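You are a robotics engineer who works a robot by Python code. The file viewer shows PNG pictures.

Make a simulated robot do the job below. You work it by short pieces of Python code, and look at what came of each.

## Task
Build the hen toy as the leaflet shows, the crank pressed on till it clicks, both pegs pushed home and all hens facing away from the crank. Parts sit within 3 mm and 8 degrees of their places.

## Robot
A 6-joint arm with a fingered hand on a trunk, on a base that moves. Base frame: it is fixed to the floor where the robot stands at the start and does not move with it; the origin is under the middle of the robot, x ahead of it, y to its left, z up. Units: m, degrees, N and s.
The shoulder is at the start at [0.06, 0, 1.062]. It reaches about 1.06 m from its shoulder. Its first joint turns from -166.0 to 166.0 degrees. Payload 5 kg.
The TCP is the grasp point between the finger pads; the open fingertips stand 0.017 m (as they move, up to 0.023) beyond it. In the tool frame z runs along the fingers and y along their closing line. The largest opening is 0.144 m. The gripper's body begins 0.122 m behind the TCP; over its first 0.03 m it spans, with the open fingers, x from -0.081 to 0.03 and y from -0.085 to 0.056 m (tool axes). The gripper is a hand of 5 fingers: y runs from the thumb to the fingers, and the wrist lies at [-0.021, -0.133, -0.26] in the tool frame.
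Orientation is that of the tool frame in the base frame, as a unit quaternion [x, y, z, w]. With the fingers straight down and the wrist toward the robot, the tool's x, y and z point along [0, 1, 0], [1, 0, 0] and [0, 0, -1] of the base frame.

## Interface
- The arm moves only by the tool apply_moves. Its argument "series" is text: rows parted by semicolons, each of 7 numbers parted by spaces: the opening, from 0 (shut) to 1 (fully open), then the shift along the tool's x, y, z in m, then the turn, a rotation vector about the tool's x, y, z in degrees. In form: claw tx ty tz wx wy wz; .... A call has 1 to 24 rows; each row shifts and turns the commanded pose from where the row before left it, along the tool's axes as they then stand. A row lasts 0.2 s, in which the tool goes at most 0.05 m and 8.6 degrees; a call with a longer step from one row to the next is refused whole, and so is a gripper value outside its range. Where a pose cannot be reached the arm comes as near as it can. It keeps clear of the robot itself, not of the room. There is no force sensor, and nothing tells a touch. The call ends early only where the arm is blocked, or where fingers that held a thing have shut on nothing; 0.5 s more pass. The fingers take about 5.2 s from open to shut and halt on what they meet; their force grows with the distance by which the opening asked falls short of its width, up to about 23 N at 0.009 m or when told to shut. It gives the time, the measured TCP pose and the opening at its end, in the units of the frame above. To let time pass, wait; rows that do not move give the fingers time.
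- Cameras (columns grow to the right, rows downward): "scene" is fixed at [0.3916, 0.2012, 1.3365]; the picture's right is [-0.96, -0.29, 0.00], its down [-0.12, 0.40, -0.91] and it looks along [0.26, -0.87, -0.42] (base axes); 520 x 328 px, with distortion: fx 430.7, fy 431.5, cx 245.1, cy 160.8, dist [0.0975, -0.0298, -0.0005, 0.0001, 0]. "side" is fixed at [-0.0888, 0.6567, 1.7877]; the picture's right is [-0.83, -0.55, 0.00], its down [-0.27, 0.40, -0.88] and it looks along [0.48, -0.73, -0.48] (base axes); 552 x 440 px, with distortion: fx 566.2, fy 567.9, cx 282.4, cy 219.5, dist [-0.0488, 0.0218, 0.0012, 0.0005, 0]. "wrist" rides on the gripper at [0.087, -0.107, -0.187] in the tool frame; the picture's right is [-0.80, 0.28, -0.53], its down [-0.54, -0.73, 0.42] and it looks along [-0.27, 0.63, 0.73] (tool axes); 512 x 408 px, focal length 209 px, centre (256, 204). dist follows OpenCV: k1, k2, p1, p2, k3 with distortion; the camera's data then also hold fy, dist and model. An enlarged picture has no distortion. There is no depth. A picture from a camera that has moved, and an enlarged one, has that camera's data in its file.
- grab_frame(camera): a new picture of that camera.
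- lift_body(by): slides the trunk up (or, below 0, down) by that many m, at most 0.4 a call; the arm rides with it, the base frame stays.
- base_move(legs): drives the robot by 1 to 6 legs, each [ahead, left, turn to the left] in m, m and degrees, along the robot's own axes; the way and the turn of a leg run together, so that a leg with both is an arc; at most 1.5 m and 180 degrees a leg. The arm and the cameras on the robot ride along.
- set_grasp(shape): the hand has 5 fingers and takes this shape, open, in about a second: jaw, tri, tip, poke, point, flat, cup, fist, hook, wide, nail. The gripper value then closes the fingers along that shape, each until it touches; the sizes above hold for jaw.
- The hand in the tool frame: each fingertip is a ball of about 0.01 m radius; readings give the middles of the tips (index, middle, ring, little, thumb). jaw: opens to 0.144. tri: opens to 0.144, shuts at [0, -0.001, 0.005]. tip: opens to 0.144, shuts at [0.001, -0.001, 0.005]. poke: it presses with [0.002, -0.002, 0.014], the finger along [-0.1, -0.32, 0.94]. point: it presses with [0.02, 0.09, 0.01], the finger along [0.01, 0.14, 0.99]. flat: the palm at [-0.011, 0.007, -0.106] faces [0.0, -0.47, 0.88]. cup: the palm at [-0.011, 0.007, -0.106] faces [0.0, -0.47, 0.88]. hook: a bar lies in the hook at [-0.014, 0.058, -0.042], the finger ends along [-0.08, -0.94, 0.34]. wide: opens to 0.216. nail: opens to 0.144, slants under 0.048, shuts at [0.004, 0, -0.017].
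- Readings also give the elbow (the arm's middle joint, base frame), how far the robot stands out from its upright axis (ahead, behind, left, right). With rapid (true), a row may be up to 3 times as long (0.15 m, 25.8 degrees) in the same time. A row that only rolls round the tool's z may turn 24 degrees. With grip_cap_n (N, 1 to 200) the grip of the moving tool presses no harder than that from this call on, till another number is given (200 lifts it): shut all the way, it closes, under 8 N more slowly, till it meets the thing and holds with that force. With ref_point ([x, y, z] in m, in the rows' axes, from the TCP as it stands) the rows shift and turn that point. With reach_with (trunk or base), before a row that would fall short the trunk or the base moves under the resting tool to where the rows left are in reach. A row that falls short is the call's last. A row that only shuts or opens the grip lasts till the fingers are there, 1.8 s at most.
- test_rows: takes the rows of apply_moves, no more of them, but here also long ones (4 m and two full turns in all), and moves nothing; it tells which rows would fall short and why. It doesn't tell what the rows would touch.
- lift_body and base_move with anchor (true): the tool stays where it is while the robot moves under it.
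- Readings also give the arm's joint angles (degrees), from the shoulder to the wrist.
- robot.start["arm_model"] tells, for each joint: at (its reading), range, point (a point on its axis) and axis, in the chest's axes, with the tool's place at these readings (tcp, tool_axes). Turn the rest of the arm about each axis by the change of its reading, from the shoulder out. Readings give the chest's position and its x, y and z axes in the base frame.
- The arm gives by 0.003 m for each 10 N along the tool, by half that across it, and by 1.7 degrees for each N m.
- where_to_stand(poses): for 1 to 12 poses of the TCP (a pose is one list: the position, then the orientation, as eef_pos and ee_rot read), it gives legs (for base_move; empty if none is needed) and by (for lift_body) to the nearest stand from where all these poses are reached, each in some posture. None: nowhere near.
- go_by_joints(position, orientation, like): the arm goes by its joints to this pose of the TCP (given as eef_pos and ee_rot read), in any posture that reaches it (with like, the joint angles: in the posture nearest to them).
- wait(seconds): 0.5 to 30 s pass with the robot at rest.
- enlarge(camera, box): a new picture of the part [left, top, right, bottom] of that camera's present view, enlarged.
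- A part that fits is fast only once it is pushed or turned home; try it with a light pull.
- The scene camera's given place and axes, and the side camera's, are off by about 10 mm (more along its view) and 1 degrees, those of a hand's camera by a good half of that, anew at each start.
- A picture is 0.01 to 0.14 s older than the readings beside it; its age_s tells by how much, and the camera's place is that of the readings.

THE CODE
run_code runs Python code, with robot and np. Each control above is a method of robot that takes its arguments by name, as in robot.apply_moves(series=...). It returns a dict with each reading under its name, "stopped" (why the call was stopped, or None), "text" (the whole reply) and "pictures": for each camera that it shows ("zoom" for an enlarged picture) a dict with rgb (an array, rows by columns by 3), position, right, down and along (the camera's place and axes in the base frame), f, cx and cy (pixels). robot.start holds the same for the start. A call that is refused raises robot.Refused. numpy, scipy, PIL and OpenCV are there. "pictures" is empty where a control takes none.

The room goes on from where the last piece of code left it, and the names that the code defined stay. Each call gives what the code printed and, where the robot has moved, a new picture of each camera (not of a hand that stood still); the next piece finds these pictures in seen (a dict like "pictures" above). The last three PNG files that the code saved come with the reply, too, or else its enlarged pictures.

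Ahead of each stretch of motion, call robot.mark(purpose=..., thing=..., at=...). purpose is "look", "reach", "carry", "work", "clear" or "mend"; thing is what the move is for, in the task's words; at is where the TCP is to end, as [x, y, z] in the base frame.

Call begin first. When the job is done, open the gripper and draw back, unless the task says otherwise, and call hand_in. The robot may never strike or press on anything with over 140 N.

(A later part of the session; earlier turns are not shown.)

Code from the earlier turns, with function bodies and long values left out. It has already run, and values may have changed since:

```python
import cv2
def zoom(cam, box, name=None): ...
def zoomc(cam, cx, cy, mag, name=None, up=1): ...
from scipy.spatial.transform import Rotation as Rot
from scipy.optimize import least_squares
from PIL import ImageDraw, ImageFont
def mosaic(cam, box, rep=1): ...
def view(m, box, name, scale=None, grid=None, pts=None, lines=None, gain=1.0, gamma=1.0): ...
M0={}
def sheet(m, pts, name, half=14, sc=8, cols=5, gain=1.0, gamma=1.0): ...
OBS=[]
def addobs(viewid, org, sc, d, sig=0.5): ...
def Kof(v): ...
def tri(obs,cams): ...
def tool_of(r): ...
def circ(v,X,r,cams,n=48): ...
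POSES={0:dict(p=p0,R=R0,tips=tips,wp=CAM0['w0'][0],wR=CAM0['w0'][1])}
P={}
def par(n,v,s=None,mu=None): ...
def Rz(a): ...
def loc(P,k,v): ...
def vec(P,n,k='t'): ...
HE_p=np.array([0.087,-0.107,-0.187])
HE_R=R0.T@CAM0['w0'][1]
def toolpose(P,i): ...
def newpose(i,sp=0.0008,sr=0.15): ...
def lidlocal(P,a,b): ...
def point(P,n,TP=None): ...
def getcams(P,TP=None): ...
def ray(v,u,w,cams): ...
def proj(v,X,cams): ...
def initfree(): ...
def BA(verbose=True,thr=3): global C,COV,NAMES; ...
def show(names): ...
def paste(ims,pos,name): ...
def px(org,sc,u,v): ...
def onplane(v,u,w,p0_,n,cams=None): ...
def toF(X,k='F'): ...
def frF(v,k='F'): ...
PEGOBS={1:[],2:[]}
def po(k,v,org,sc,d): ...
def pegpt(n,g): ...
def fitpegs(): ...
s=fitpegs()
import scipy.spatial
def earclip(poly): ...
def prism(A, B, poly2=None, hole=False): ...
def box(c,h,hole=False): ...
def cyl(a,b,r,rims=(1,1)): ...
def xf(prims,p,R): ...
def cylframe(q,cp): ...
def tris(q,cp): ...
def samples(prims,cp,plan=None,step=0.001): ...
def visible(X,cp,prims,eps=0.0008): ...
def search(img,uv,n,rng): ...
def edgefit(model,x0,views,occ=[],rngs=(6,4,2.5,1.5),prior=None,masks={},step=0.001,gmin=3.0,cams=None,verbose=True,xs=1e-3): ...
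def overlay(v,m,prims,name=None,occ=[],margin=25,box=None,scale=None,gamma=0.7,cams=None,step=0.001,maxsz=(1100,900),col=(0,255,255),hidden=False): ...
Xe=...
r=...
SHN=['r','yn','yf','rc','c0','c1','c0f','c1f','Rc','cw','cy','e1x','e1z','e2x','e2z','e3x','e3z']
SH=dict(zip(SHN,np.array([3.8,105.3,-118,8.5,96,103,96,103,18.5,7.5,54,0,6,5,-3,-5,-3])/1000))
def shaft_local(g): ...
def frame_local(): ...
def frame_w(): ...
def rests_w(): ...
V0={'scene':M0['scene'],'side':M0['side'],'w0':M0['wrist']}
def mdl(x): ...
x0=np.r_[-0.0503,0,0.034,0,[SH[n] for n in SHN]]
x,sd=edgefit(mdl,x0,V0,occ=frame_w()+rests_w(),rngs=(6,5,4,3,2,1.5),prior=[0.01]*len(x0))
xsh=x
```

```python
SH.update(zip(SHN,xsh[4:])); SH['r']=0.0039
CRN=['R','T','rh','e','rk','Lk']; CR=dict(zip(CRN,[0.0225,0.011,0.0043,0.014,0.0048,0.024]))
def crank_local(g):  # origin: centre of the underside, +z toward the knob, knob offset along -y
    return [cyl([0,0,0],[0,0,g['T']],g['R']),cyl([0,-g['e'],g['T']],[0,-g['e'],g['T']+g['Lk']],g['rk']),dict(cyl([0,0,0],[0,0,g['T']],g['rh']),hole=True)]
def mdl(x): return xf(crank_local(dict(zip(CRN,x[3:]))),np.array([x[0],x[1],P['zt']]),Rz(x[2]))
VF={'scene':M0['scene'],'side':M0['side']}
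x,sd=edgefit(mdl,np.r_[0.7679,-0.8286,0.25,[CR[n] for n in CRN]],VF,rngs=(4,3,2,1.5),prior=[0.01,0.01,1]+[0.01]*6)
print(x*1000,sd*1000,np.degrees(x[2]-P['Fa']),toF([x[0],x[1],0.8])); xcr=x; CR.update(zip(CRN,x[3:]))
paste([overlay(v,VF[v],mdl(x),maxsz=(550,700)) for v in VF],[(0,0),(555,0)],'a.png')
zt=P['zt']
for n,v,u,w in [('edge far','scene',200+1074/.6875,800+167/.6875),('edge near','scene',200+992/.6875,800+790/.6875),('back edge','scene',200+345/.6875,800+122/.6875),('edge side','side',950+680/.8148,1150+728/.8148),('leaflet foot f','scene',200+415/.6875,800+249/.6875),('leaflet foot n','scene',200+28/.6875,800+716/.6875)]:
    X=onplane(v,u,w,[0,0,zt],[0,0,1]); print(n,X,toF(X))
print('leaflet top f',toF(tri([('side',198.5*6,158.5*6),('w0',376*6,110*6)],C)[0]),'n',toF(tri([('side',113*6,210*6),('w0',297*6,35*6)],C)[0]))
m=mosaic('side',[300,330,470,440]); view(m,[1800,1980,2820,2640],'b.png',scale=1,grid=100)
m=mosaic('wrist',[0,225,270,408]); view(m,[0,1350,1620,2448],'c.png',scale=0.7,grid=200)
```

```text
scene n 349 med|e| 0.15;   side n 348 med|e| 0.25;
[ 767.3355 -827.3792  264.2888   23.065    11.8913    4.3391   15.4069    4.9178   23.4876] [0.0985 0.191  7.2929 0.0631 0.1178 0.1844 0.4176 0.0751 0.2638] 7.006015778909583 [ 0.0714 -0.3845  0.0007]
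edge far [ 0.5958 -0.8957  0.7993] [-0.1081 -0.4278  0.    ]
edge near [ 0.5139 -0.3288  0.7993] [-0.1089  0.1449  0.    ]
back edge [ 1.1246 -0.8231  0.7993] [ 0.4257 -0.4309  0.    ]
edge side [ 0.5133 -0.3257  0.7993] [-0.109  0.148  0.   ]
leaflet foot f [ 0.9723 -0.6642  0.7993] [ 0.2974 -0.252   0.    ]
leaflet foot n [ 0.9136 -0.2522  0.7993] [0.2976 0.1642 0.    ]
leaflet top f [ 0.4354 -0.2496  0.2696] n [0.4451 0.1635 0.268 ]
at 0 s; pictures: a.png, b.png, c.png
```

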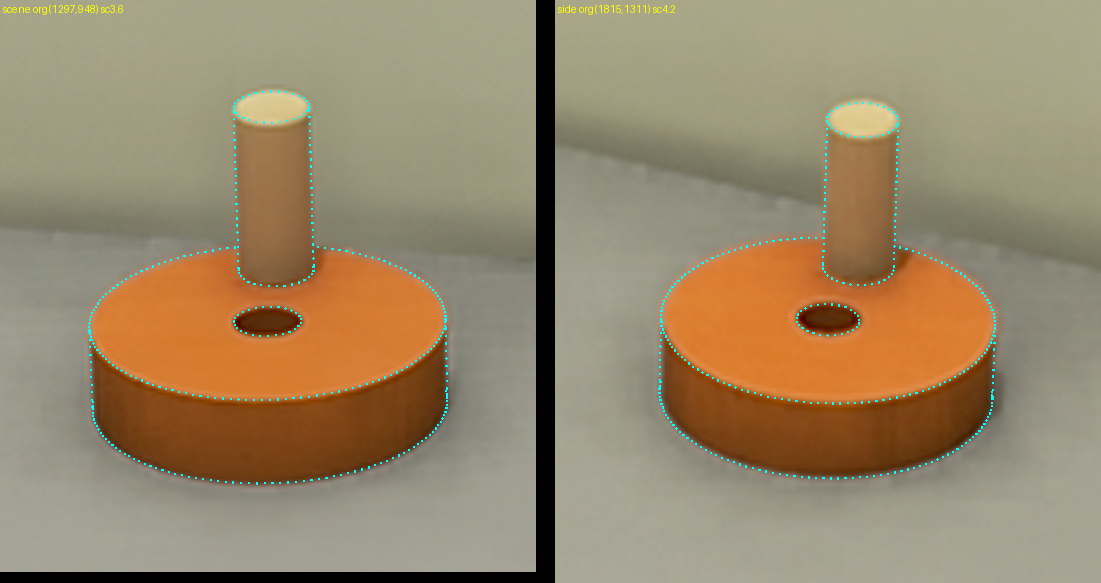

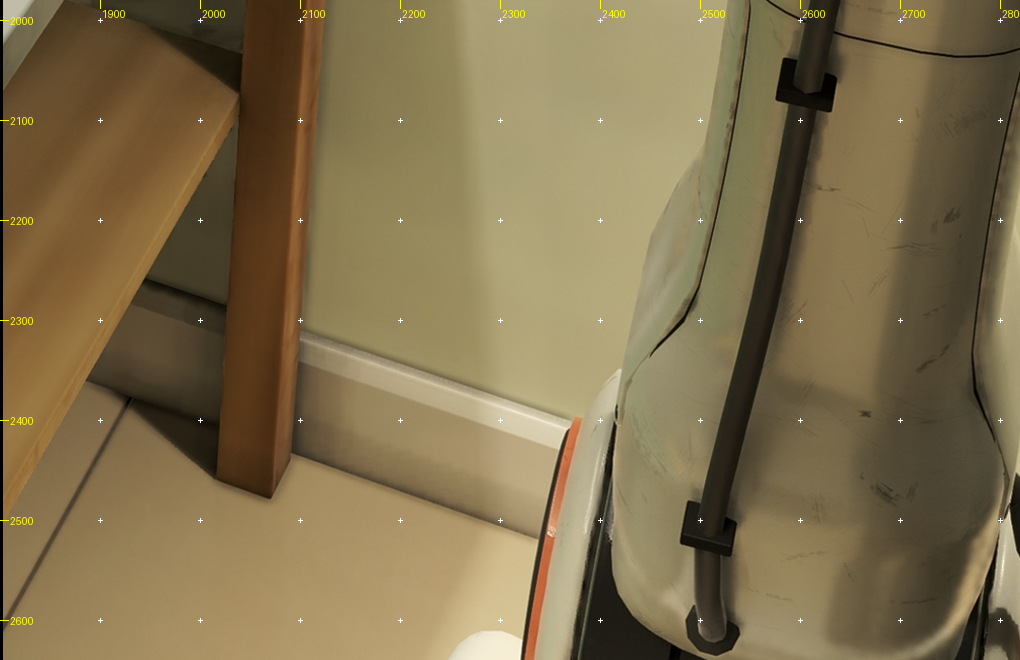

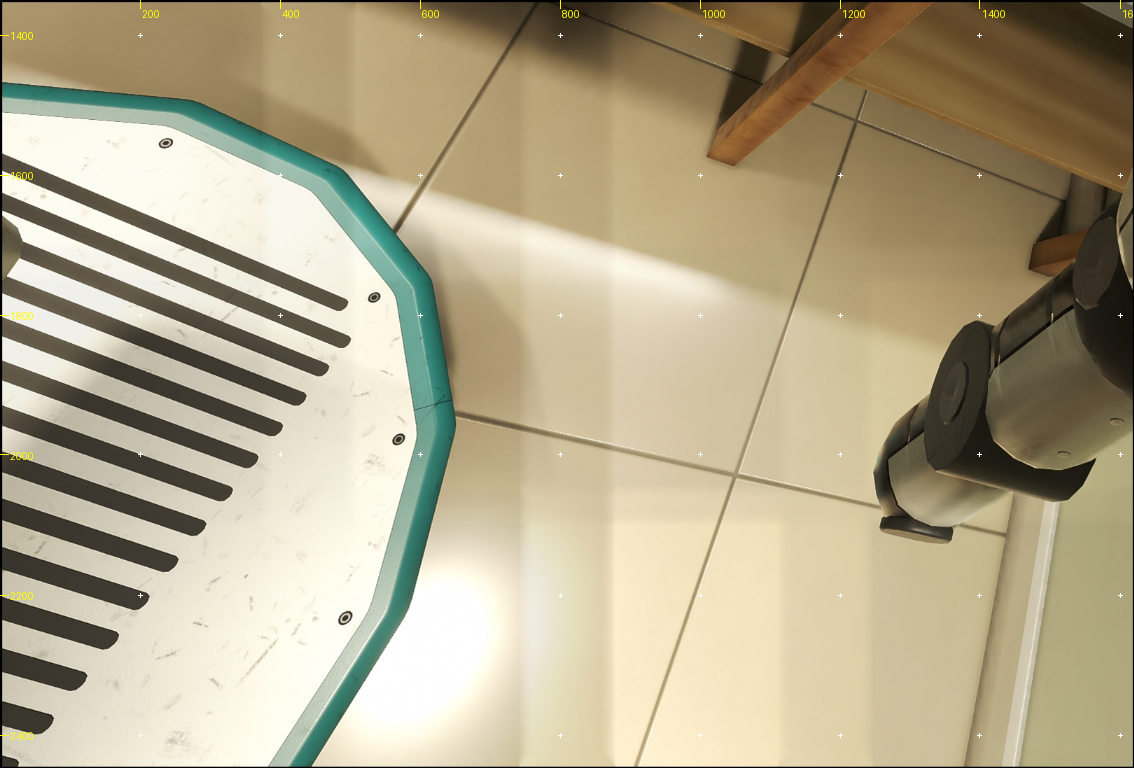

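```python
for n,v,u,w in [('skirt',"side",2095,2433),('skirt',"side",2338,2519),('skirt w','w0',1005/.7,1350+535/.7),('leg','w0',733/.7,1350+166/.7),('leg2','side',2071,2479)]:
    X=onplane(v,u,w,[0,0,0],[0,0,1]); print(n,X,toF(X))
AM=robot.start['arm_model']; JI=[0,1,3,4,5,6]
Apt=np.array(AM['point']);Aax=np.array(AM['axis']);Aat=np.array(AM['at']);Arg=np.array(AM['range'])
def fk(q):  # chest frame
    R=np.eye(3);t=np.zeros(3);pts=[]
    for j in JI:
        pts.append(R@Apt[j]+t)
        Rj=Rot.from_rotvec(Aax[j]/np.linalg.norm(Aax[j])*np.radians(q[j]-Aat[j])).as_matrix(); tj=Apt[j]-Rj@Apt[j]
        t=R@tj+t;R=R@Rj
    return R@np.array(AM['tcp'])+t,R@np.array(AM['tool_axes']).T,np.array(pts)
def ik(p,R,chest,head,q0):
    Rc=Rz(head); pl=(p-chest)@Rc; Rl=Rc.T@R
    def full(x): q=np.zeros(7);q[JI]=x;return q
    def f(x):
        a,b,_=fk(full(x)); return np.r_[a-pl,0.3*Rot.from_matrix(b@Rl.T).as_rotvec()]
    s=least_squares(f,np.clip(np.array(q0,float)[JI],Arg[JI,0]+.1,Arg[JI,1]-.1),bounds=(Arg[JI,0],Arg[JI,1]),xtol=1e-10,ftol=1e-12,gtol=1e-14)
    q=full(s.x); return q,np.linalg.norm(s.fun),fk(q)[2]@Rc.T+chest
RD=np.array([[0,1,0],[1,0,0],[0,0,-1.]]).T
def ori(yaw=0,ty=0,tx=0):
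    # in frame axes: tx about X (>0: fingers point to +Y), ty>0: fingers point to +X, then yaw
    return Rz(P['Fa']+np.radians(yaw))@Rot.from_euler('x',tx,degrees=True).as_matrix()@Rot.from_euler('y',-ty,degrees=True).as_matrix()@RD
KEY={'shaft pick':([0.145,0,0.035],ori(0,20)),'shaft put':([0,0,0.055],ori(0,20)),'crank pick':([0.073,-0.40,0.028],ori(7,0,-45)),'crank put':([0,-0.135,0.04],ori(0,0,45)),
 'lid pick':([0.226,0,0.03],ori()),'lid put':([0,0,0.1],ori()),'peg1':([0.153,-0.365,0.016],ori(16,0,-10)),'peg1 put':([-0.018,-0.107,0.117],ori(0,0,-10)),'peg2':([-0.068,-0.37,0.016],ori(11,0,-20)),'peg2 put':([-0.018,0.107,0.117],ori(0,0,-20)),
 'red':([0.244,-0.252,0.09],ori()),'hen put':([0,0.054,0.2],ori())}
for st in ([-0.47,-0.05],[-0.52,0.0],[-0.56,0.1],[-0.5,0.2]):
    b=frF([*st,0]); print('stand',st,b[:2])
    for cz in (1.06,):
        for k,(p,R) in KEY.items():
            q,e,pts=ik(frF(p),R,np.array([b[0],b[1],cz]),0,[10,10,0,90,0,40,-90]); print('   ',k,np.round(q),round(e,4),'wristF',toF(pts[4]).round(2))
```

```text
skirt [ 0.6126 -0.8947  0.    ] [-0.0913 -0.4292 -0.7993]
skirt [ 0.4424 -0.9183  0.    ] [-0.2631 -0.4285 -0.7993]
skirt w [ 0.2846 -0.9384  0.    ] [-0.4221 -0.4261 -0.7993]
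leg [ 0.5413 -0.3807  0.    ] [-0.0891  0.0897 -0.7993]
leg2 [ 0.607  -0.8496  0.    ] [-0.0904 -0.3838 -0.7993]
stand [-0.47, -0.05] [ 0.184  -0.5729]
    shaft pick [-14.  16.   0. 139.  19. -38.   5.] 0.0 wristF [-0.07 -0.02  0.23]
    shaft put [-20.  -0.   0. 147.  42. -20. -24.] 0.0781 wristF [-0.12  0.    0.29]
    crank pick [ 22.  21.   0. 132.  19. -34. -56.] 0.0 wristF [-0.08 -0.25  0.23]
    crank put [  37.   25.    0.  130.   57.   69. -111.] 0.0 wristF [-0.13 -0.33  0.21]
    lid pick [-12.  26.   0. 110. -23.   8.  22.] 0.0 wristF [ 0.09 -0.02  0.29]
    lid put [-16. -14.   0. 147. -28.  13.  27.] 0.0003 wristF [-0.13 -0.02  0.36]
    peg1 [  29.   32.    0.  104.   54.   31. -116.] 0.0 wristF [ 0.02 -0.38  0.28]
    peg1 put [ -3. -18.   0. 147. -23.  17.   3.] 0.0087 wristF [-0.14 -0.08  0.38]
    peg2 [  46.    9.    0.  141.   91.   30. -170.] 0.0 wristF [-0.21 -0.33  0.27]
    peg2 put [-50.  -3.   0. 136. -72.  53.  63.] 0.0 wristF [-0.15  0.18  0.37]
    red [ 14.  29.   0.  96.  27.  28. -57.] 0.0 wristF [ 0.11 -0.27  0.35]
    hen put [-26. -22.   0. 138. -31.  35.  25.] 0.0 wristF [-0.13  0.03  0.46]
stand [-0.52, 0.0] [ 0.1274 -0.5304]
    shaft pick [ -6.  21.   0. 131.   5. -33.  10.] 0.0 wristF [-0.07 -0.02  0.23]
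    shaft put [ -4.   4.   0. 147.  -3. -27.  13.] 0.0413 wristF [-0.16 -0.03  0.27]
    crank pick [ 24.  28.   0. 120.  15. -28. -57.] 0.0 wristF [-0.08 -0.25  0.23]
    crank put [  37.   32.    0.  118.   53.   71. -104.] 0.0 wristF [-0.13 -0.33  0.21]
    lid pick [ -7.  33.   0. 100.   1.  12.  -9.] 0.0 wristF [ 0.09 -0.02  0.29]
    lid put [ -6.  -6.   0. 139.   6.  11. -13.] 0.0 wristF [-0.13 -0.02  0.36]
    peg1 [  30.   41.    0.   88.   42.   36. -107.] 0.0 wristF [ 0.02 -0.38  0.28]
    peg1 put [  5.  -9.   0. 140.  -1.  13. -22.] 0.0 wristF [-0.15 -0.08  0.38]
    peg2 [  44.   17.    0.  129.   84.   28. -161.] 0.0 wristF [-0.21 -0.33  0.27]
    peg2 put [-39.  -2.   0. 134. -72.  45.  59.] 0.0 wristF [-0.15  0.18  0.37]
    red [ 17.  39.   0.  80.  21.  35. -56.] 0.0 wristF [ 0.11 -0.27  0.35]
    hen put [-15. -15.   0. 132. -17.  31.   7.] 0.0 wristF [-0.13  0.03  0.46]
stand [-0.56, 0.1] [ 0.0737 -0.4371]
    shaft pick [   7.   27.    0.  121.  144.   31. -170.] 0.0 wristF [-0.07 -0.02  0.23]
    shaft put [  14.    8.    0.  145.  135.   39. -172.] 0.0017 wristF [-0.21 -0.02  0.26]
    crank pick [ 31.  38.   0. 102.  -4. -18. -48.] 0.0 wristF [-0.08 -0.25  0.23]
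    crank put [ 41.  42.   0.  97.  43.  78. -98.] 0.0 wristF [-0.13 -0.33  0.21]
    lid pick [  3.  39.   0.  88.  18.  20. -35.] 0.0 wristF [ 0.09 -0.02  0.29]
    lid put [  9.   3.   0. 130.  39.  17. -60.] 0.0 wristF [-0.13 -0.02  0.36]
    peg1 [  34.   56.    0.   60.   28.   49. -100.] 0.0 wristF [ 0.02 -0.38  0.28]
    peg1 put [ 18.   2.   0. 128.  30.  17. -65.] 0.0 wristF [-0.15 -0.08  0.38]
    peg2 [  47.   30.    0.  109.   66.   32. -145.] 0.0 wristF [-0.21 -0.33  0.27]
    peg2 put [-22.  -2.   0. 134. -71.  31.  52.] 0.0 wristF [-0.15  0.18  0.37]
    red [ 23.  54.   0.  54.  14.  50. -59.] 0.0 wristF [ 0.11 -0.27  0.35]
    hen put [  1.  -8.   0. 126.   5.  30. -26.] 0.0 wristF [-0.13  0.03  0.46]
stand [-0.5, 0.2] [ 0.1189 -0.3296]
    shaft pick [  22.   25.    0.  124.  120.   38. -162.] 0.0 wristF [-0.07 -0.02  0.23]
    shaft put [  35.    9.    0.  145.  106.   47. -165.] 0.0 wristF [-0.21 -0.02  0.25]
    crank pick [ 43.  41.   0.  96. -41. -20. -18.] 0.0 wristF [-0.08 -0.25  0.23]
    crank put [  52.   48.    0.   87.   30.   89. -101.] 0.0 wristF [-0.13 -0.33  0.21]
    lid pick [ 14.  35.   0.  95.  37.  22. -64.] 0.0 wristF [ 0.09 -0.02  0.29]
    lid put [ 27.   2.   0. 132.  48.  29. -89.] 0.0 wristF [-0.13 -0.02  0.36]
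    peg1 [  43.   63.    0.   47.   23.   61. -107.] 0.0 wristF [ 0.02 -0.38  0.28]
    peg1 put [ 35.   3.   0. 127.  44.  28. -96.] 0.0 wristF [-0.15 -0.08  0.38]
    peg2 [  58.   37.    0.   97.   52.   42. -144.] 0.0 wristF [-0.21 -0.33  0.27]
    peg2 put [ -5. -13.   0. 145. -64.  19.  38.] 0.0 wristF [-0.15  0.18  0.37]
    red [ 32.  56.   0.  50.  16.  57. -71.] 0.0 wristF [ 0.11 -0.27  0.35]
    hen put [ 19. -12.   0. 130.  21.  38. -59.] 0.0 wristF [-0.13  0.03  0.46]
at 0 s; pictures: none, as the robot has not moved
```

```python
res=[]
for sx in(-0.47,-0.52,-0.57):
  for sy in(0.05,0.12,0.2):
    for cz in(0.8,0.88,0.96,1.06):
        b=frF([sx,sy,0]); Q=[];E=0
        for k,(p,R) in KEY.items():
            q,e,pts=ik(frF(p),R,np.array([b[0],b[1],cz]),0,[20,10,0,90,30,45,-80]); Q.append(q);E=max(E,e)
        Q=np.array(Q); print(sx,sy,cz,'err %.3f'%E,'q2',Q[:,1].min().round(),Q[:,1].max().round(),'q3',Q[:,3].min().round(),Q[:,3].max().round(),'q4',Q[:,4].min().round(),Q[:,4].max().round(),'q5',Q[:,5].min().round(),Q[:,5].max().round(),'q6',Q[:,6].min().round(),Q[:,6].max().round())
```

```text
-0.47 0.05 0.8 err 0.000 q2 -41.0 28.0 q3 60.0 142.0 q4 -57.0 35.0 q5 14.0 98.0 q6 -116.0 7.0
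-0.47 0.05 0.88 err 0.020 q2 -34.0 28.0 q3 72.0 147.0 q4 -57.0 97.0 q5 5.0 90.0 q6 -154.0 19.0
-0.47 0.05 0.96 err 0.052 q2 -28.0 32.0 q3 80.0 147.0 q4 -60.0 144.0 q5 -14.0 83.0 q6 -161.0 33.0
-0.47 0.05 1.06 err 0.071 q2 -24.0 40.0 q3 85.0 147.0 q4 -72.0 145.0 q5 -29.0 76.0 q6 -172.0 58.0
-0.47 0.12 0.8 err 0.000 q2 -35.0 37.0 q3 45.0 139.0 q4 -48.0 50.0 q5 18.0 104.0 q6 -120.0 -4.0
-0.47 0.12 0.88 err 0.003 q2 -30.0 37.0 q3 60.0 147.0 q4 -48.0 85.0 q5 11.0 96.0 q6 -144.0 7.0
-0.47 0.12 0.96 err 0.031 q2 -27.0 41.0 q3 69.0 147.0 q4 -52.0 118.0 q5 12.0 89.0 q6 -172.0 21.0
-0.47 0.12 1.06 err 0.046 q2 -22.0 48.0 q3 75.0 147.0 q4 -68.0 136.0 q5 -25.0 82.0 q6 -172.0 48.0
-0.47 0.2 0.8 err 0.009 q2 -31.0 57.0 q3 12.0 132.0 q4 -34.0 54.0 q5 25.0 112.0 q6 -122.0 -21.0
-0.47 0.2 0.88 err 0.000 q2 -31.0 52.0 q3 38.0 140.0 q4 -33.0 76.0 q5 18.0 104.0 q6 -138.0 -13.0
-0.47 0.2 0.96 err 0.002 q2 -28.0 53.0 q3 51.0 146.0 q4 -37.0 99.0 q5 16.0 97.0 q6 -172.0 -0.0
-0.47 0.2 1.06 err 0.032 q2 -17.0 59.0 q3 55.0 147.0 q4 -55.0 118.0 q5 17.0 90.0 q6 -172.0 28.0
-0.52 0.05 0.8 err 0.000 q2 -32.0 39.0 q3 43.0 137.0 q4 -54.0 33.0 q5 14.0 94.0 q6 -109.0 6.0
-0.52 0.05 0.88 err 0.000 q2 -27.0 36.0 q3 58.0 145.0 q4 -55.0 97.0 q5 2.0 87.0 q6 -117.0 18.0
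-0.52 0.05 0.96 err 0.020 q2 -20.0 38.0 q3 68.0 147.0 q4 -59.0 145.0 q5 -11.0 80.0 q6 -160.0 32.0
-0.52 0.05 1.06 err 0.035 q2 -15.0 45.0 q3 74.0 147.0 q4 -73.0 148.0 q5 -25.0 74.0 q6 -172.0 57.0
-0.52 0.12 0.8 err 0.003 q2 -27.0 57.0 q3 12.0 133.0 q4 -46.0 48.0 q5 18.0 101.0 q6 -113.0 -4.0
-0.52 0.12 0.88 err 0.000 q2 -22.0 45.0 q3 43.0 142.0 q4 -47.0 85.0 q5 8.0 93.0 q6 -122.0 7.0
-0.52 0.12 0.96 err 0.011 q2 -18.0 47.0 q3 55.0 147.0 q4 -52.0 120.0 q5 8.0 87.0 q6 -172.0 22.0
-0.52 0.12 1.06 err 0.014 q2 -14.0 53.0 q3 62.0 147.0 q4 -71.0 138.0 q5 -21.0 81.0 q6 -170.0 51.0
-0.52 0.2 0.8 err 0.034 q2 -23.0 63.0 q3 12.0 127.0 q4 -34.0 53.0 q5 24.0 109.0 q6 -116.0 -19.0
-0.52 0.2 0.88 err 0.011 q2 -22.0 69.0 q3 12.0 135.0 q4 -34.0 76.0 q5 16.0 102.0 q6 -122.0 -9.0
-0.52 0.2 0.96 err 0.000 q2 -19.0 63.0 q3 28.0 140.0 q4 -39.0 100.0 q5 12.0 95.0 q6 -164.0 4.0
-0.52 0.2 1.06 err 0.024 q2 -10.0 67.0 q3 40.0 142.0 q4 -65.0 120.0 q5 14.0 89.0 q6 -172.0 39.0
-0.57 0.05 0.8 err 0.008 q2 -23.0 57.0 q3 12.0 130.0 q4 -52.0 31.0 q5 15.0 92.0 q6 -102.0 5.0
-0.57 0.05 0.88 err 0.000 q2 -18.0 48.0 q3 39.0 138.0 q4 -53.0 89.0 q5 4.0 84.0 q6 -110.0 16.0
-0.57 0.05 0.96 err 0.000 q2 -11.0 47.0 q3 52.0 144.0 q4 -58.0 145.0 q5 -8.0 79.0 q6 -157.0 30.0
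-0.57 0.05 1.06 err 0.013 q2 -7.0 52.0 q3 60.0 145.0 q4 -72.0 151.0 q5 -21.0 73.0 q6 -172.0 54.0
-0.57 0.12 0.8 err 0.030 q2 -19.0 63.0 q3 12.0 127.0 q4 -45.0 44.0 q5 19.0 98.0 q6 -107.0 -4.0
-0.57 0.12 0.88 err 0.008 q2 -14.0 63.0 q3 12.0 135.0 q4 -46.0 81.0 q5 8.0 91.0 q6 -114.0 7.0
-0.57 0.12 0.96 err 0.000 q2 -10.0 58.0 q3 33.0 140.0 q4 -51.0 119.0 q5 -5.0 85.0 q6 -139.0 21.0
-0.57 0.12 1.06 err 0.000 q2 -6.0 61.0 q3 45.0 142.0 q4 -70.0 139.0 q5 -16.0 80.0 q6 -170.0 50.0
-0.57 0.2 0.8 err 0.059 q2 -15.0 64.0 q3 12.0 122.0 q4 -34.0 50.0 q5 25.0 108.0 q6 -110.0 -17.0
-0.57 0.2 0.88 err 0.038 q2 -14.0 70.0 q3 12.0 129.0 q4 -35.0 73.0 q5 16.0 100.0 q6 -115.0 -7.0
-0.57 0.2 0.96 err 0.022 q2 -10.0 75.0 q3 12.0 134.0 q4 -40.0 99.0 q5 9.0 94.0 q6 -141.0 6.0
-0.57 0.2 1.06 err 0.009 q2 -2.0 83.0 q3 12.0 136.0 q4 -65.0 120.0 q5 -12.0 88.0 q6 -162.0 40.0
at 0 s; pictures: none, as the robot has not moved
```

```python
LOG=[]
def rep(r,full=False):
    LOG.append({k:v for k,v in r.items() if k!='pictures'})
    p,R=tool_of(r); print('t',r['time'],'stop',r['stopped'],'F',(toF(p)*1000).round(1),'gap',r['finger_gap'],'q',r['joint angles'],'chest',r['chest position'])
    if full: print(r['text'])
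    else: print('   tips',(np.array(r['fingertips'])*1000).round(1).tolist())
b=frF([-0.48,0.12,0]); print(b)
robot.mark(purpose='reach',thing='camshaft',at=[float(v) for v in frF([0.145,0,0.035])])
r=robot.base_move(legs=[[float(b[0]),float(b[1]),0]]); rep(r,True)
r=robot.lift_body(by=-0.22,anchor=True); rep(r)
r=robot.set_grasp(shape='tip'); rep(r,True)
```

```text
[ 0.15   -0.406   0.7993]
t 2.7 stop None F [-244.1 -238.3  280.9] gap 0.1437 q [75.9, -13.5, 0.0, 119.6, 15.5, 81.4, -112.0] chest [0.1513, -0.4009, 1.0621]
time: 2.7
eef_pos: [0.4343, -0.7273, 1.0802]
ee_rot: [0.705, 0.709, 0.001, 0.0]
finger_gap: 0.1437
shape: jaw
fingertips: [[0.0095, 0.0809, 0.0043], [-0.0164, 0.0822, 0.0058], [-0.0395, 0.0826, -0.0004], [-0.0609, 0.0794, -0.0259], [0.0005, -0.0834, 0.0026]]
joint angles: [75.9, -13.5, 0.0, 119.6, 15.5, 81.4, -112.0]
elbow: [0.2009, -0.3589, 1.4171]
trunk travel left (down, up): [-0.471, 0.119]
robot x, y, heading: [0.1462, -0.4017, 0.6]
stands out: [0.389, 0.319, 0.319, 0.417]
chest position: [0.1513, -0.4009, 1.0621]
chest axes: [[1.0, 0.0063, 0.0002], [-0.0063, 1.0, -0.0001], [-0.0002, 0.0001, 1.0]]
t 6.4 stop None F [-244.6 -239.9  279.3] gap 0.1437 q [75.9, -10.5, 0.0, 85.7, -2.2, 114.7, -107.9] chest [0.1518, -0.4015, 0.843]
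   tips [[9.5, 80.9, 4.3], [-16.4, 82.2, 5.8], [-39.5, 82.6, -0.4], [-60.9, 79.4, -25.9], [0.5, -83.4, 2.6]]
t 7.3 stop None F [-244.7 -239.8  279.1] gap 0.1359 q [75.9, -10.5, 0.0, 85.8, -2.1, 114.5, -107.8] chest [0.1518, -0.4015, 0.8431]
time: 7.3
eef_pos: [0.4339, -0.7289, 1.0784]
ee_rot: [0.705, 0.709, 0.0, 0.0]
finger_gap: 0.1359
shape: tip
fingertips: [[0.0003, 0.0816, 0.0041], [-0.013, -0.0048, -0.0648], [-0.0357, -0.0089, -0.0729], [-0.0517, -0.0135, -0.081], [0.0005, -0.0834, 0.0026]]
joint angles: [75.9, -10.5, 0.0, 85.8, -2.1, 114.5, -107.8]
elbow: [0.2058, -0.3747, 1.1988]
trunk travel left (down, up): [-0.251, 0.339]
robot x, y, heading: [0.1462, -0.4017, 0.6]
stands out: [0.374, 0.319, 0.319, 0.418]
chest position: [0.1518, -0.4015, 0.8431]
chest axes: [[1.0, 0.0063, 0.0001], [-0.0063, 1.0, 0.0003], [-0.0001, -0.0003, 1.0]]
at 8 s; pictures: scene, wrist, side
```

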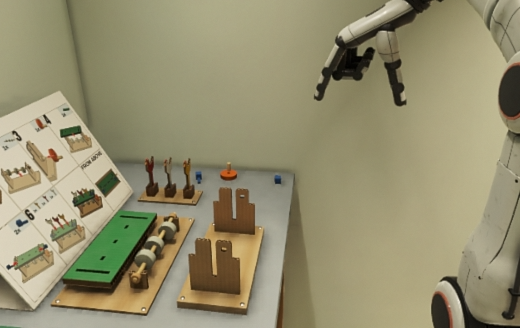

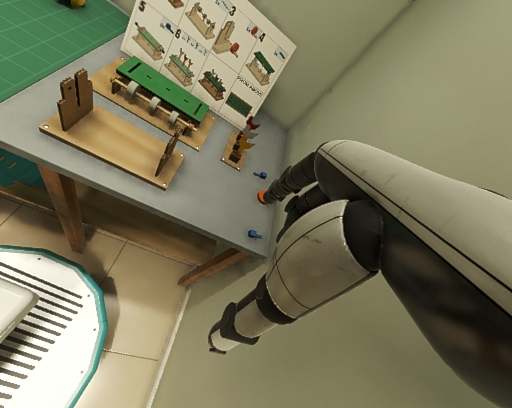

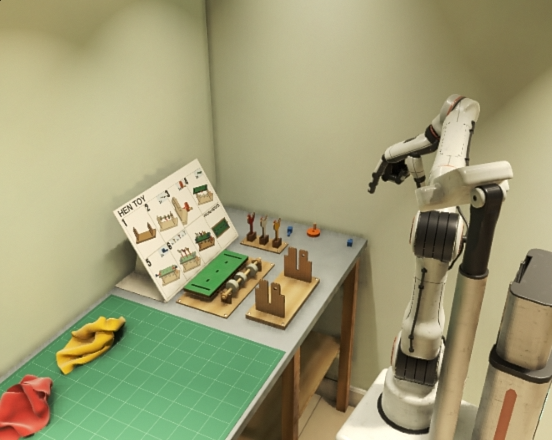

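```python
def lid_local():
    q=P; pr=[box([0,0,-q['Lt']/2],np.array([q['Lw'],q['Ll'],q['Lt']/2]))]
    for s in(1,-1): pr.append(box([0,s*q['LSy'],-q['Lt']/2],np.array([q['LSw'],q['LSl'],q['Lt']/2]),True))
    for s in(1,0,-1): pr.append(box([0,s*q['LHy'],-q['Lt']/2],np.array([q['LHw'],q['LHl'],q['Lt']/2]),True))
    return pr
def lid_w(): return xf(lid_local(),frF([0,0,P['Lz']],'L'),Rz(P['La']))
def board(k): return xf([box([0,0,P[k+'h']/2],np.array([P[k+'w'],P[k+'l'],P[k+'h']/2]))],frF([0,0,0],k),Rz(P[k+'a']))
def shaft_tray(): return xf(shaft_local(SH),frF([-0.0499,0,0.0337],'T'),Rz(P['Ta']))
def holders(): return xf([box([x,0,0.018],np.array([0.0103,0.015,0.013])) for x in(-0.048,0,0.048)],frF([0,0,0],'R'),Rz(P['Ra']))
def addpose(r=None):
    global C
    r=r or LOG[-1]; i=max(POSES)+1; p,R=tool_of(r); w=robot.grab_frame(camera='wrist')['pictures']['wrist']
    wR=np.array([w['right'],w['down'],w['along']]).T
    POSES[i]=dict(p=p,R=R,tips=np.array(r['fingertips']),wp=np.array(w['position']),wR=wR,q=r['joint angles'],chest=r['chest position']); newpose(i); C=getcams(P)
    print('pose',i,'cam in tool',(R.T@(w['position']-p)*1000).round(1),'rot diff',np.degrees(Rot.from_matrix(wR@(R@HE_R).T).as_rotvec()).round(2))
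    return i
i=addpose()
W={0:M0['wrist']}
W[1]=mosaic('wrist',[30,45,290,250])
overlay('w1',W[1],frame_w()+board('T')+board('R')+lid_w(),'a.png',occ=shaft_tray()+rests_w()+holders(),step=0.003)
mh=mosaic('scene',[305,0,450,112]); ms=mosaic('side',[362,115,452,200])
HN=['H_xu','H_xl','H_s1','H_s2']
def handpts(v,i): return {n:proj(v,point(P,f'{n}@{i}'),C) for n in HN}
def tipcirc(v,i): return [circ(v,point(P,f'tip{k}@{i}'),0.011 if k==4 else 0.01,C) for k in(0,4)]
view(mh,[1830,0,2700,672],'b.png',scale=1.4,gamma=0.6,pts=handpts('scene',1),lines=tipcirc('scene',1))
view(ms,[2180,700,2700,1200],'c.png',scale=2,gamma=0.6,pts=handpts('side',1),lines=tipcirc('side',1))
```

```text
pose 1 cam in tool [  86.4 -104.6 -188.2] rot diff [0.07 0.13 0.02]
Traceback (most recent call last):
  File "code22", line 26, in <module>
    view(mh,[1830,0,2700,672],'b.png',scale=1.4,gamma=0.6,pts=handpts('scene',1),lines=tipcirc('scene',1))
                                                                                       ~~~~~~~^^^^^^^^^^^
  File "code22", line 25, in tipcirc
    def tipcirc(v,i): return [circ(v,point(P,f'tip{k}@{i}'),0.011 if k==4 else 0.01,C) for k in(0,4)]
                              ~~~~^^^^^^^^^^^^^^^^^^^^^^^^^^^^^^^^^^^^^^^^^^^^^^^^^^^^
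  File "code12", line 10, in circ
    p,R=cams[v]; d=X-p; D=np.linalg.norm(d); d=d/D
    ^^^
ValueError: too many values to unpack (expected 2)
at 25 s; pictures: a.png
```

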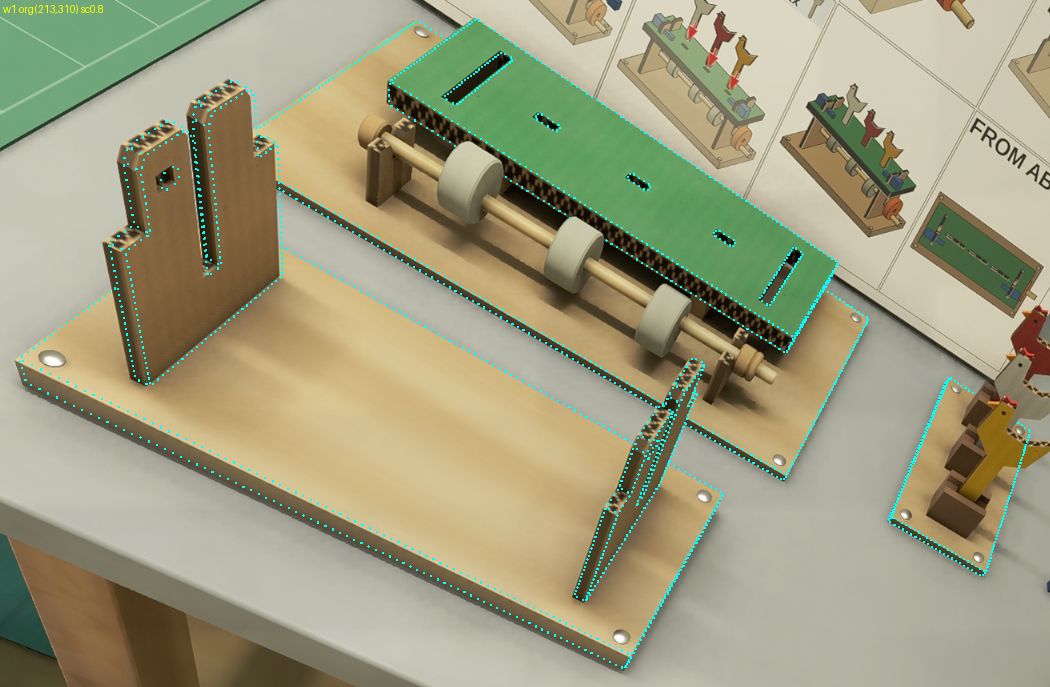

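```python
def circ(v,X,r,cams,n=48):
    p,R=cams[v][:2]; d=X-p; D=np.linalg.norm(d); d=d/D
    a=np.cross(d,[0,0,1.]);a/=np.linalg.norm(a);b=np.cross(d,a); t=np.linspace(0,2*np.pi,n); s=r/D
    return proj(v,p+D*(d*np.sqrt(1-s*s)+s*(np.outer(np.cos(t),a)+np.outer(np.sin(t),b))),cams)
HANDMASK=[np.array([(325,138),(313,150),(314,180),(288,195),(272,245),(262,290),(285,330),(512,420),(512,190),(420,160),(350,136)])*6]
def fingermask(i):
    v=f'w{i}'; out=list(HANDMASK)
    for k,base in((0,[(322,146),(322,182)]),(4,[(268,268),(290,322)]),(1,[(322,160),(322,200)]),(2,[(322,175),(322,210)])):
        c=circ(v,point(P,f'tip{k}@{i}'),0.0135,C); out.append(cv2.convexHull(np.r_[c,np.array(base)*6].astype(np.float32))[:,0])
    return out
def camfit(i,m,static,occ,names,rngs=(12,8,5,3,2,1.5),masks=None,step=0.0015,sig=0.7):
    v=f'w{i}'; cp,cR,cf=C[v]
    def mdl(x):
        Rm=Rot.from_rotvec(x[3:]).as_matrix(); return xf(static,cp-Rm@cp+x[:3],Rm)
    mk={v:masks if masks is not None else fingermask(i)}
    x,sd=edgefit(mdl,np.zeros(6),{v:m},occ=occ,rngs=rngs,prior=[0.01]*3+[0.03]*3,masks=mk,step=step)
    Rm=Rot.from_rotvec(x[3:]).as_matrix(); Cn=dict(C); Cn[v]=(cp-Rm.T@x[:3],Rm.T@cR,cf)
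    print('  camfit',(x*1000).round(2),(sd*1000).round(2))
    OBS[:]=[o for o in OBS if not(o[0]==v and len(o)>5)]
    for n in names:
        u,w=proj(v,point(P,n),Cn)
        if 0<u<3071 and 0<w<2447 and m['img'][int(w),int(u)].sum()>0: OBS.append([v,n,u,w,sig,'pseudo'])
    return Cn
FN=['FB_nLt','FB_nRt','FB_fLt','FB_fRt','W1_topL','W1_topR','W2_topL','W2_topR','W1_botL','W1_botR','W2_botL','W2_botR','W1_shoL','W1_shoR','W2_shoL','W2_shoR']
TN=['T_nLt','T_nRt','T_fLt','T_fRt']; LN=['L_nLt','L_nRt','L_fLt','L_fRt']; RN=['R_nLt','R_nRt','R_fLt','R_fRt']
Cn=camfit(1,W[1],frame_w()+board('T')+lid_w(),shaft_tray()+rests_w(),FN+TN+LN)
overlay('w1',W[1],frame_w()+board('T')+board('R')+lid_w(),'a.png',occ=shaft_tray()+rests_w()+holders(),step=0.003,cams=Cn,box=[850,550,1650,1160])
view(mh,[1830,0,2700,672],'b.png',scale=1.4,gamma=0.6,pts=handpts('scene',1),lines=tipcirc('scene',1))
view(ms,[2180,700,2700,1200],'c.png',scale=2,gamma=0.6,pts=handpts('side',1),lines=tipcirc('side',1))
```

```text
w1 n 3158 med|e| 0.25;
  camfit [-2.64 -0.22  0.73  0.34 -1.22  0.28] [0.08 0.1  0.12 0.19 0.18 0.14]
at 25 s; pictures: a.png, b.png, c.png
```

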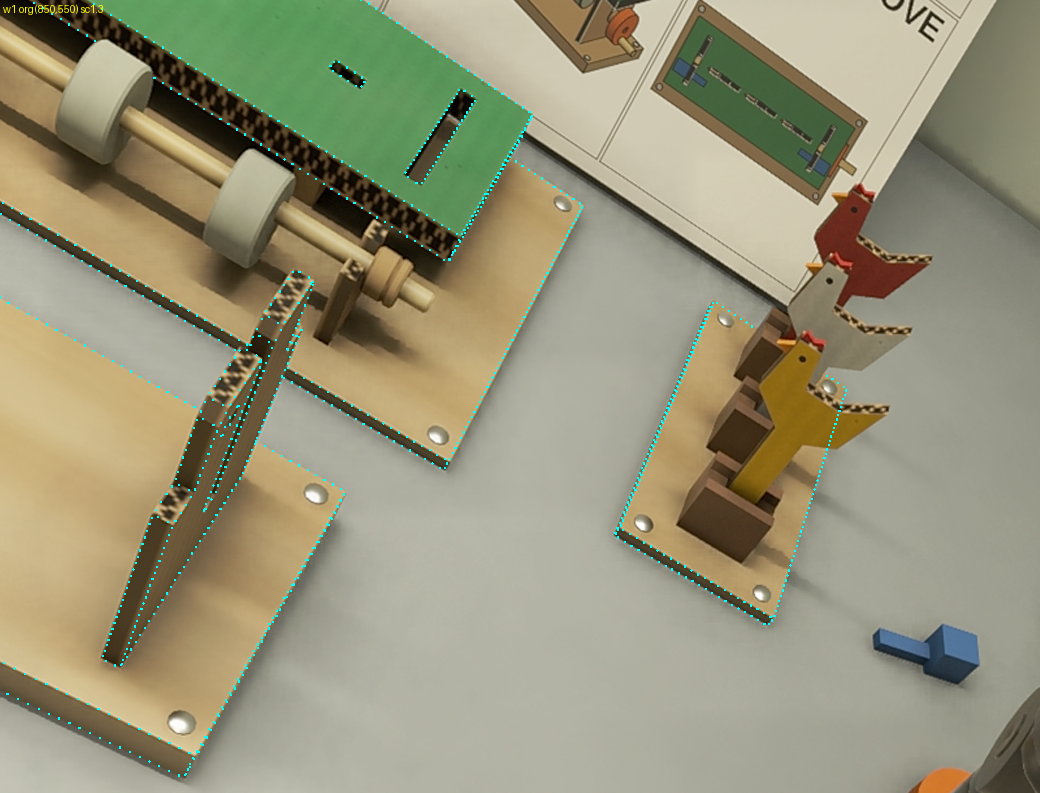

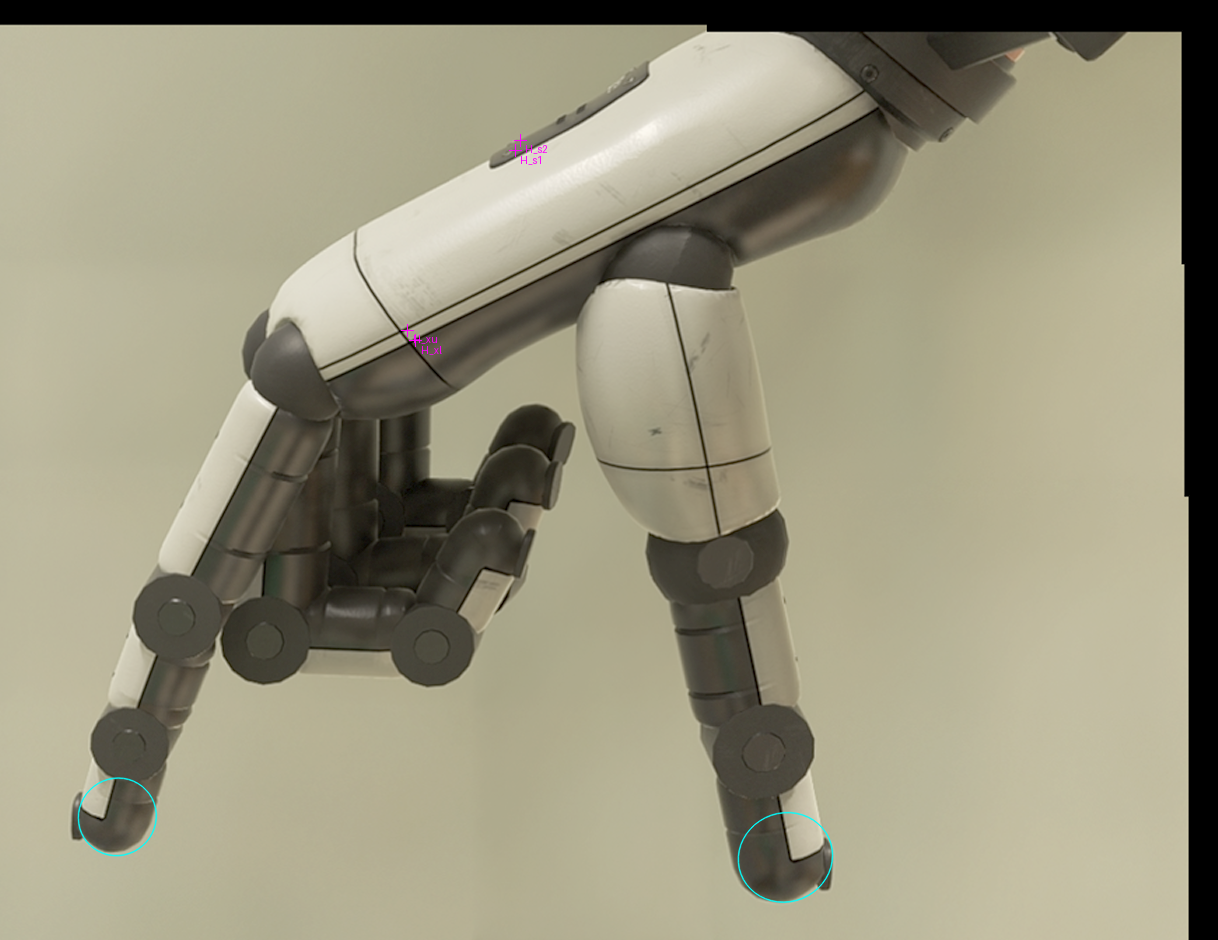

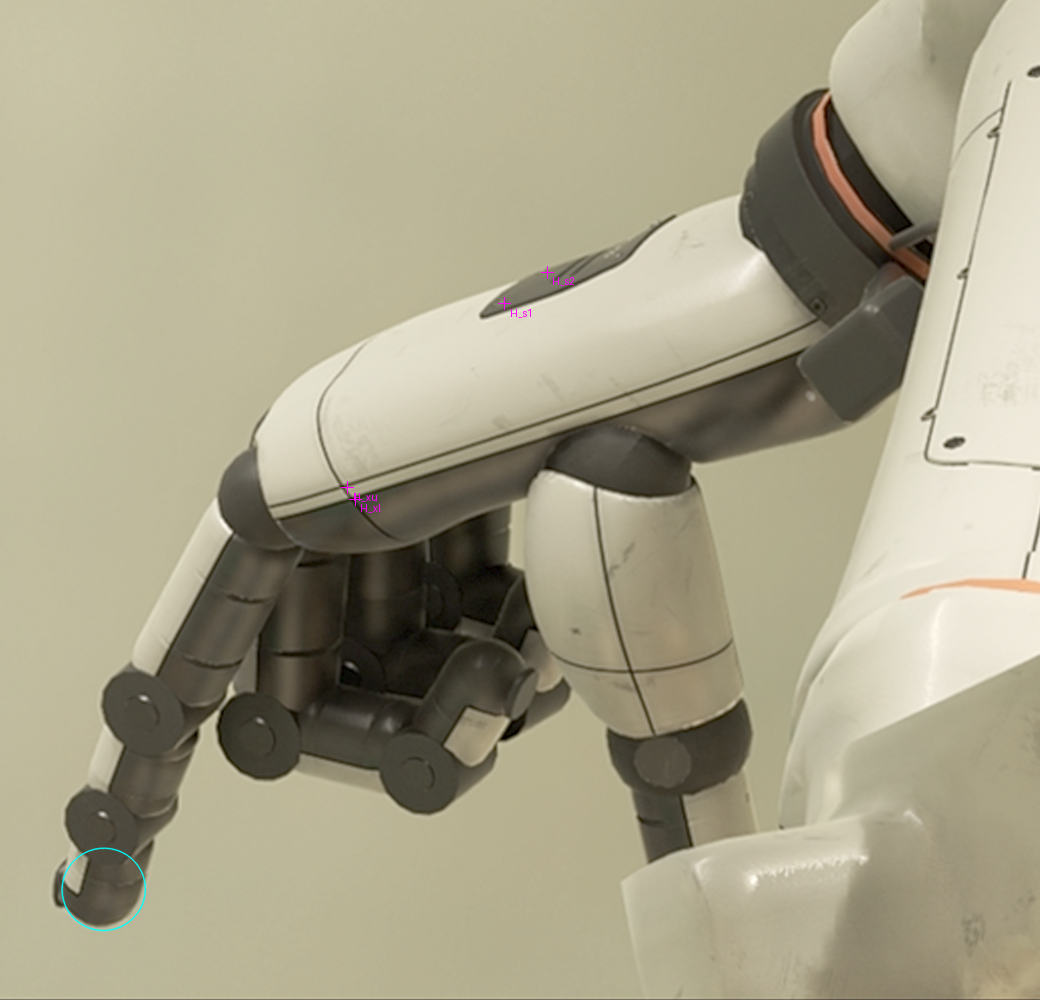

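```python
addobs('scene',(1830,0),1.4,{'H_xu@1':(403,332),'H_xl@1':(410,341),'H_w@1':(869,73)},sig=1.0)
addobs('scene',(1830,0),1.4,{'tip0@1':(116,815),'tip4@1':(780,857)},sig=1.5)
addobs('side',(2180,700),2,{'H_xu@1':(345,486),'H_xl@1':(353,498),'H_s1@1':(503,303),'H_w@1':(818,306)},sig=1.0)
addobs('side',(2180,700),2,{'tip0@1':(102,886)},sig=1.5)
addobs('w1',(850,550),1.3,{'s_RnL':(725,320),'s_RnR':(643,523),'s_RfR':(761,593),'s_TfR':(437,435),'s_FfR':(181,722),'R_nLt':(713,302),'R_fRt':(773,619),'R_nRt':(617,528)},sig=0.7)
for i in POSES:
    q=POSES[i]; q['p_raw']=q['p']; q['p']=(q['p']+q['wp']-q['R']@HE_p)/2
BA(); show(['zt','Fx','Fy','Fa','Rx','Ry','Ra','he_tx','he_ty','he_tz','he_rx','he_ry','he_rz','p0_tx','p0_ty','p0_tz','p1_tx','p1_ty','p1_tz','p1_rz','wrist_f'])
def shaft_local(g):
    pr=[cyl([0,g['yf'],0],[0,g['yn'],0],g['r']),cyl([0,g['c0'],0],[0,g['c1'],0],g['rc']),cyl([0,-g['c0f'],0],[0,-g['c1f'],0],g['rc']),cyl([0,-g['c1f'],0],[0,-g['c2f'],0],g['rc2'])]
    for i in(1,2,3):
        y=(2-i)*g['cy']; pr.append(cyl([g[f'e{i}x'],y-g['cw'],g[f'e{i}z']],[g[f'e{i}x'],y+g['cw'],g[f'e{i}z']],g['Rc']))
    return pr
SH.update(c2f=0.107,rc2=0.009,c1f=0.104); SHN=list(SH)
V={'scene':M0['scene'],'side':M0['side'],'w0':W[0],'w1':W[1]}
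def mdl(x): return xf(shaft_local(dict(zip(SHN,x[4:]))),frF(x[:3],'T'),Rz(P['Ta']+x[3]))
x0=np.r_[-0.0499,0,0.0337,0,[SH[n] for n in SHN]]
x,sd=edgefit(mdl,x0,V,occ=frame_w()+rests_w(),rngs=(3,2,1.5),prior=[0.005]*len(x0),masks={'w0':fingermask(0)})
print(x[:4]*1000,sd[:4]*1000); print({n:round(float(a)*1000,2) for n,a in zip(SHN,x[4:])}); xsh=x; SH.update(zip(SHN,x[4:]))
overlay('w1',W[1],mdl(x),'a.png',occ=frame_w()+rests_w(),box=[990,660,1210,830],step=0.002)
overlay('w1',W[1],mdl(x),'b.png',occ=frame_w()+rests_w(),box=[640,430,990,700],step=0.002)
view(W[1],[1350,670,1590,1000],'c.png',scale=3.2,gamma=0.7)
```

```text
rms(sig) 0.6647591277083577
zt=799.40±0.76  Fx=642.10±0.70  Fy=-457.12±0.83  Fa=142.90±2.17  Rx=871.63±0.92  Ry=-677.84±1.22  Ra=140.83±2.66  he_tx=-2.81±0.67  he_ty=1.54±0.60  he_tz=1.80±0.56  he_rx=0.61±1.73  he_ry=-3.61±1.88  he_rz=-5.46±2.48  p0_tx=0.21±0.71  p0_ty=-0.19±0.64  p0_tz=-0.11±0.58  p1_tx=-0.14±0.72  p1_ty=0.25±0.64  p1_tz=0.08±0.58  p1_rz=-0.30±1.76  wrist_f=-1.14±1.06
   scene n 775 med|e| 0.28;   side n 845 med|e| 0.25;   w0 n 596 med|e| 0.33;   w1 n 945 med|e| 0.23;
[-49.6163  -0.11    33.7797   0.3907] [0.0436 0.0294 0.0496 0.3565]
{'r': 4.0, 'yn': 105.39, 'yf': -118.5, 'rc': 8.04, 'c0': 96.25, 'c1': 104.47, 'c0f': 96.24, 'c1f': 103.48, 'Rc': 17.51, 'cw': 8.09, 'cy': 54.22, 'e1x': 1.21, 'e1z': 4.98, 'e2x': 3.83, 'e2z': -3.63, 'e3x': -4.87, 'e3z': -2.47, 'c2f': 107.52, 'rc2': 9.0}
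at 25 s; pictures: a.png, b.png, c.png
```

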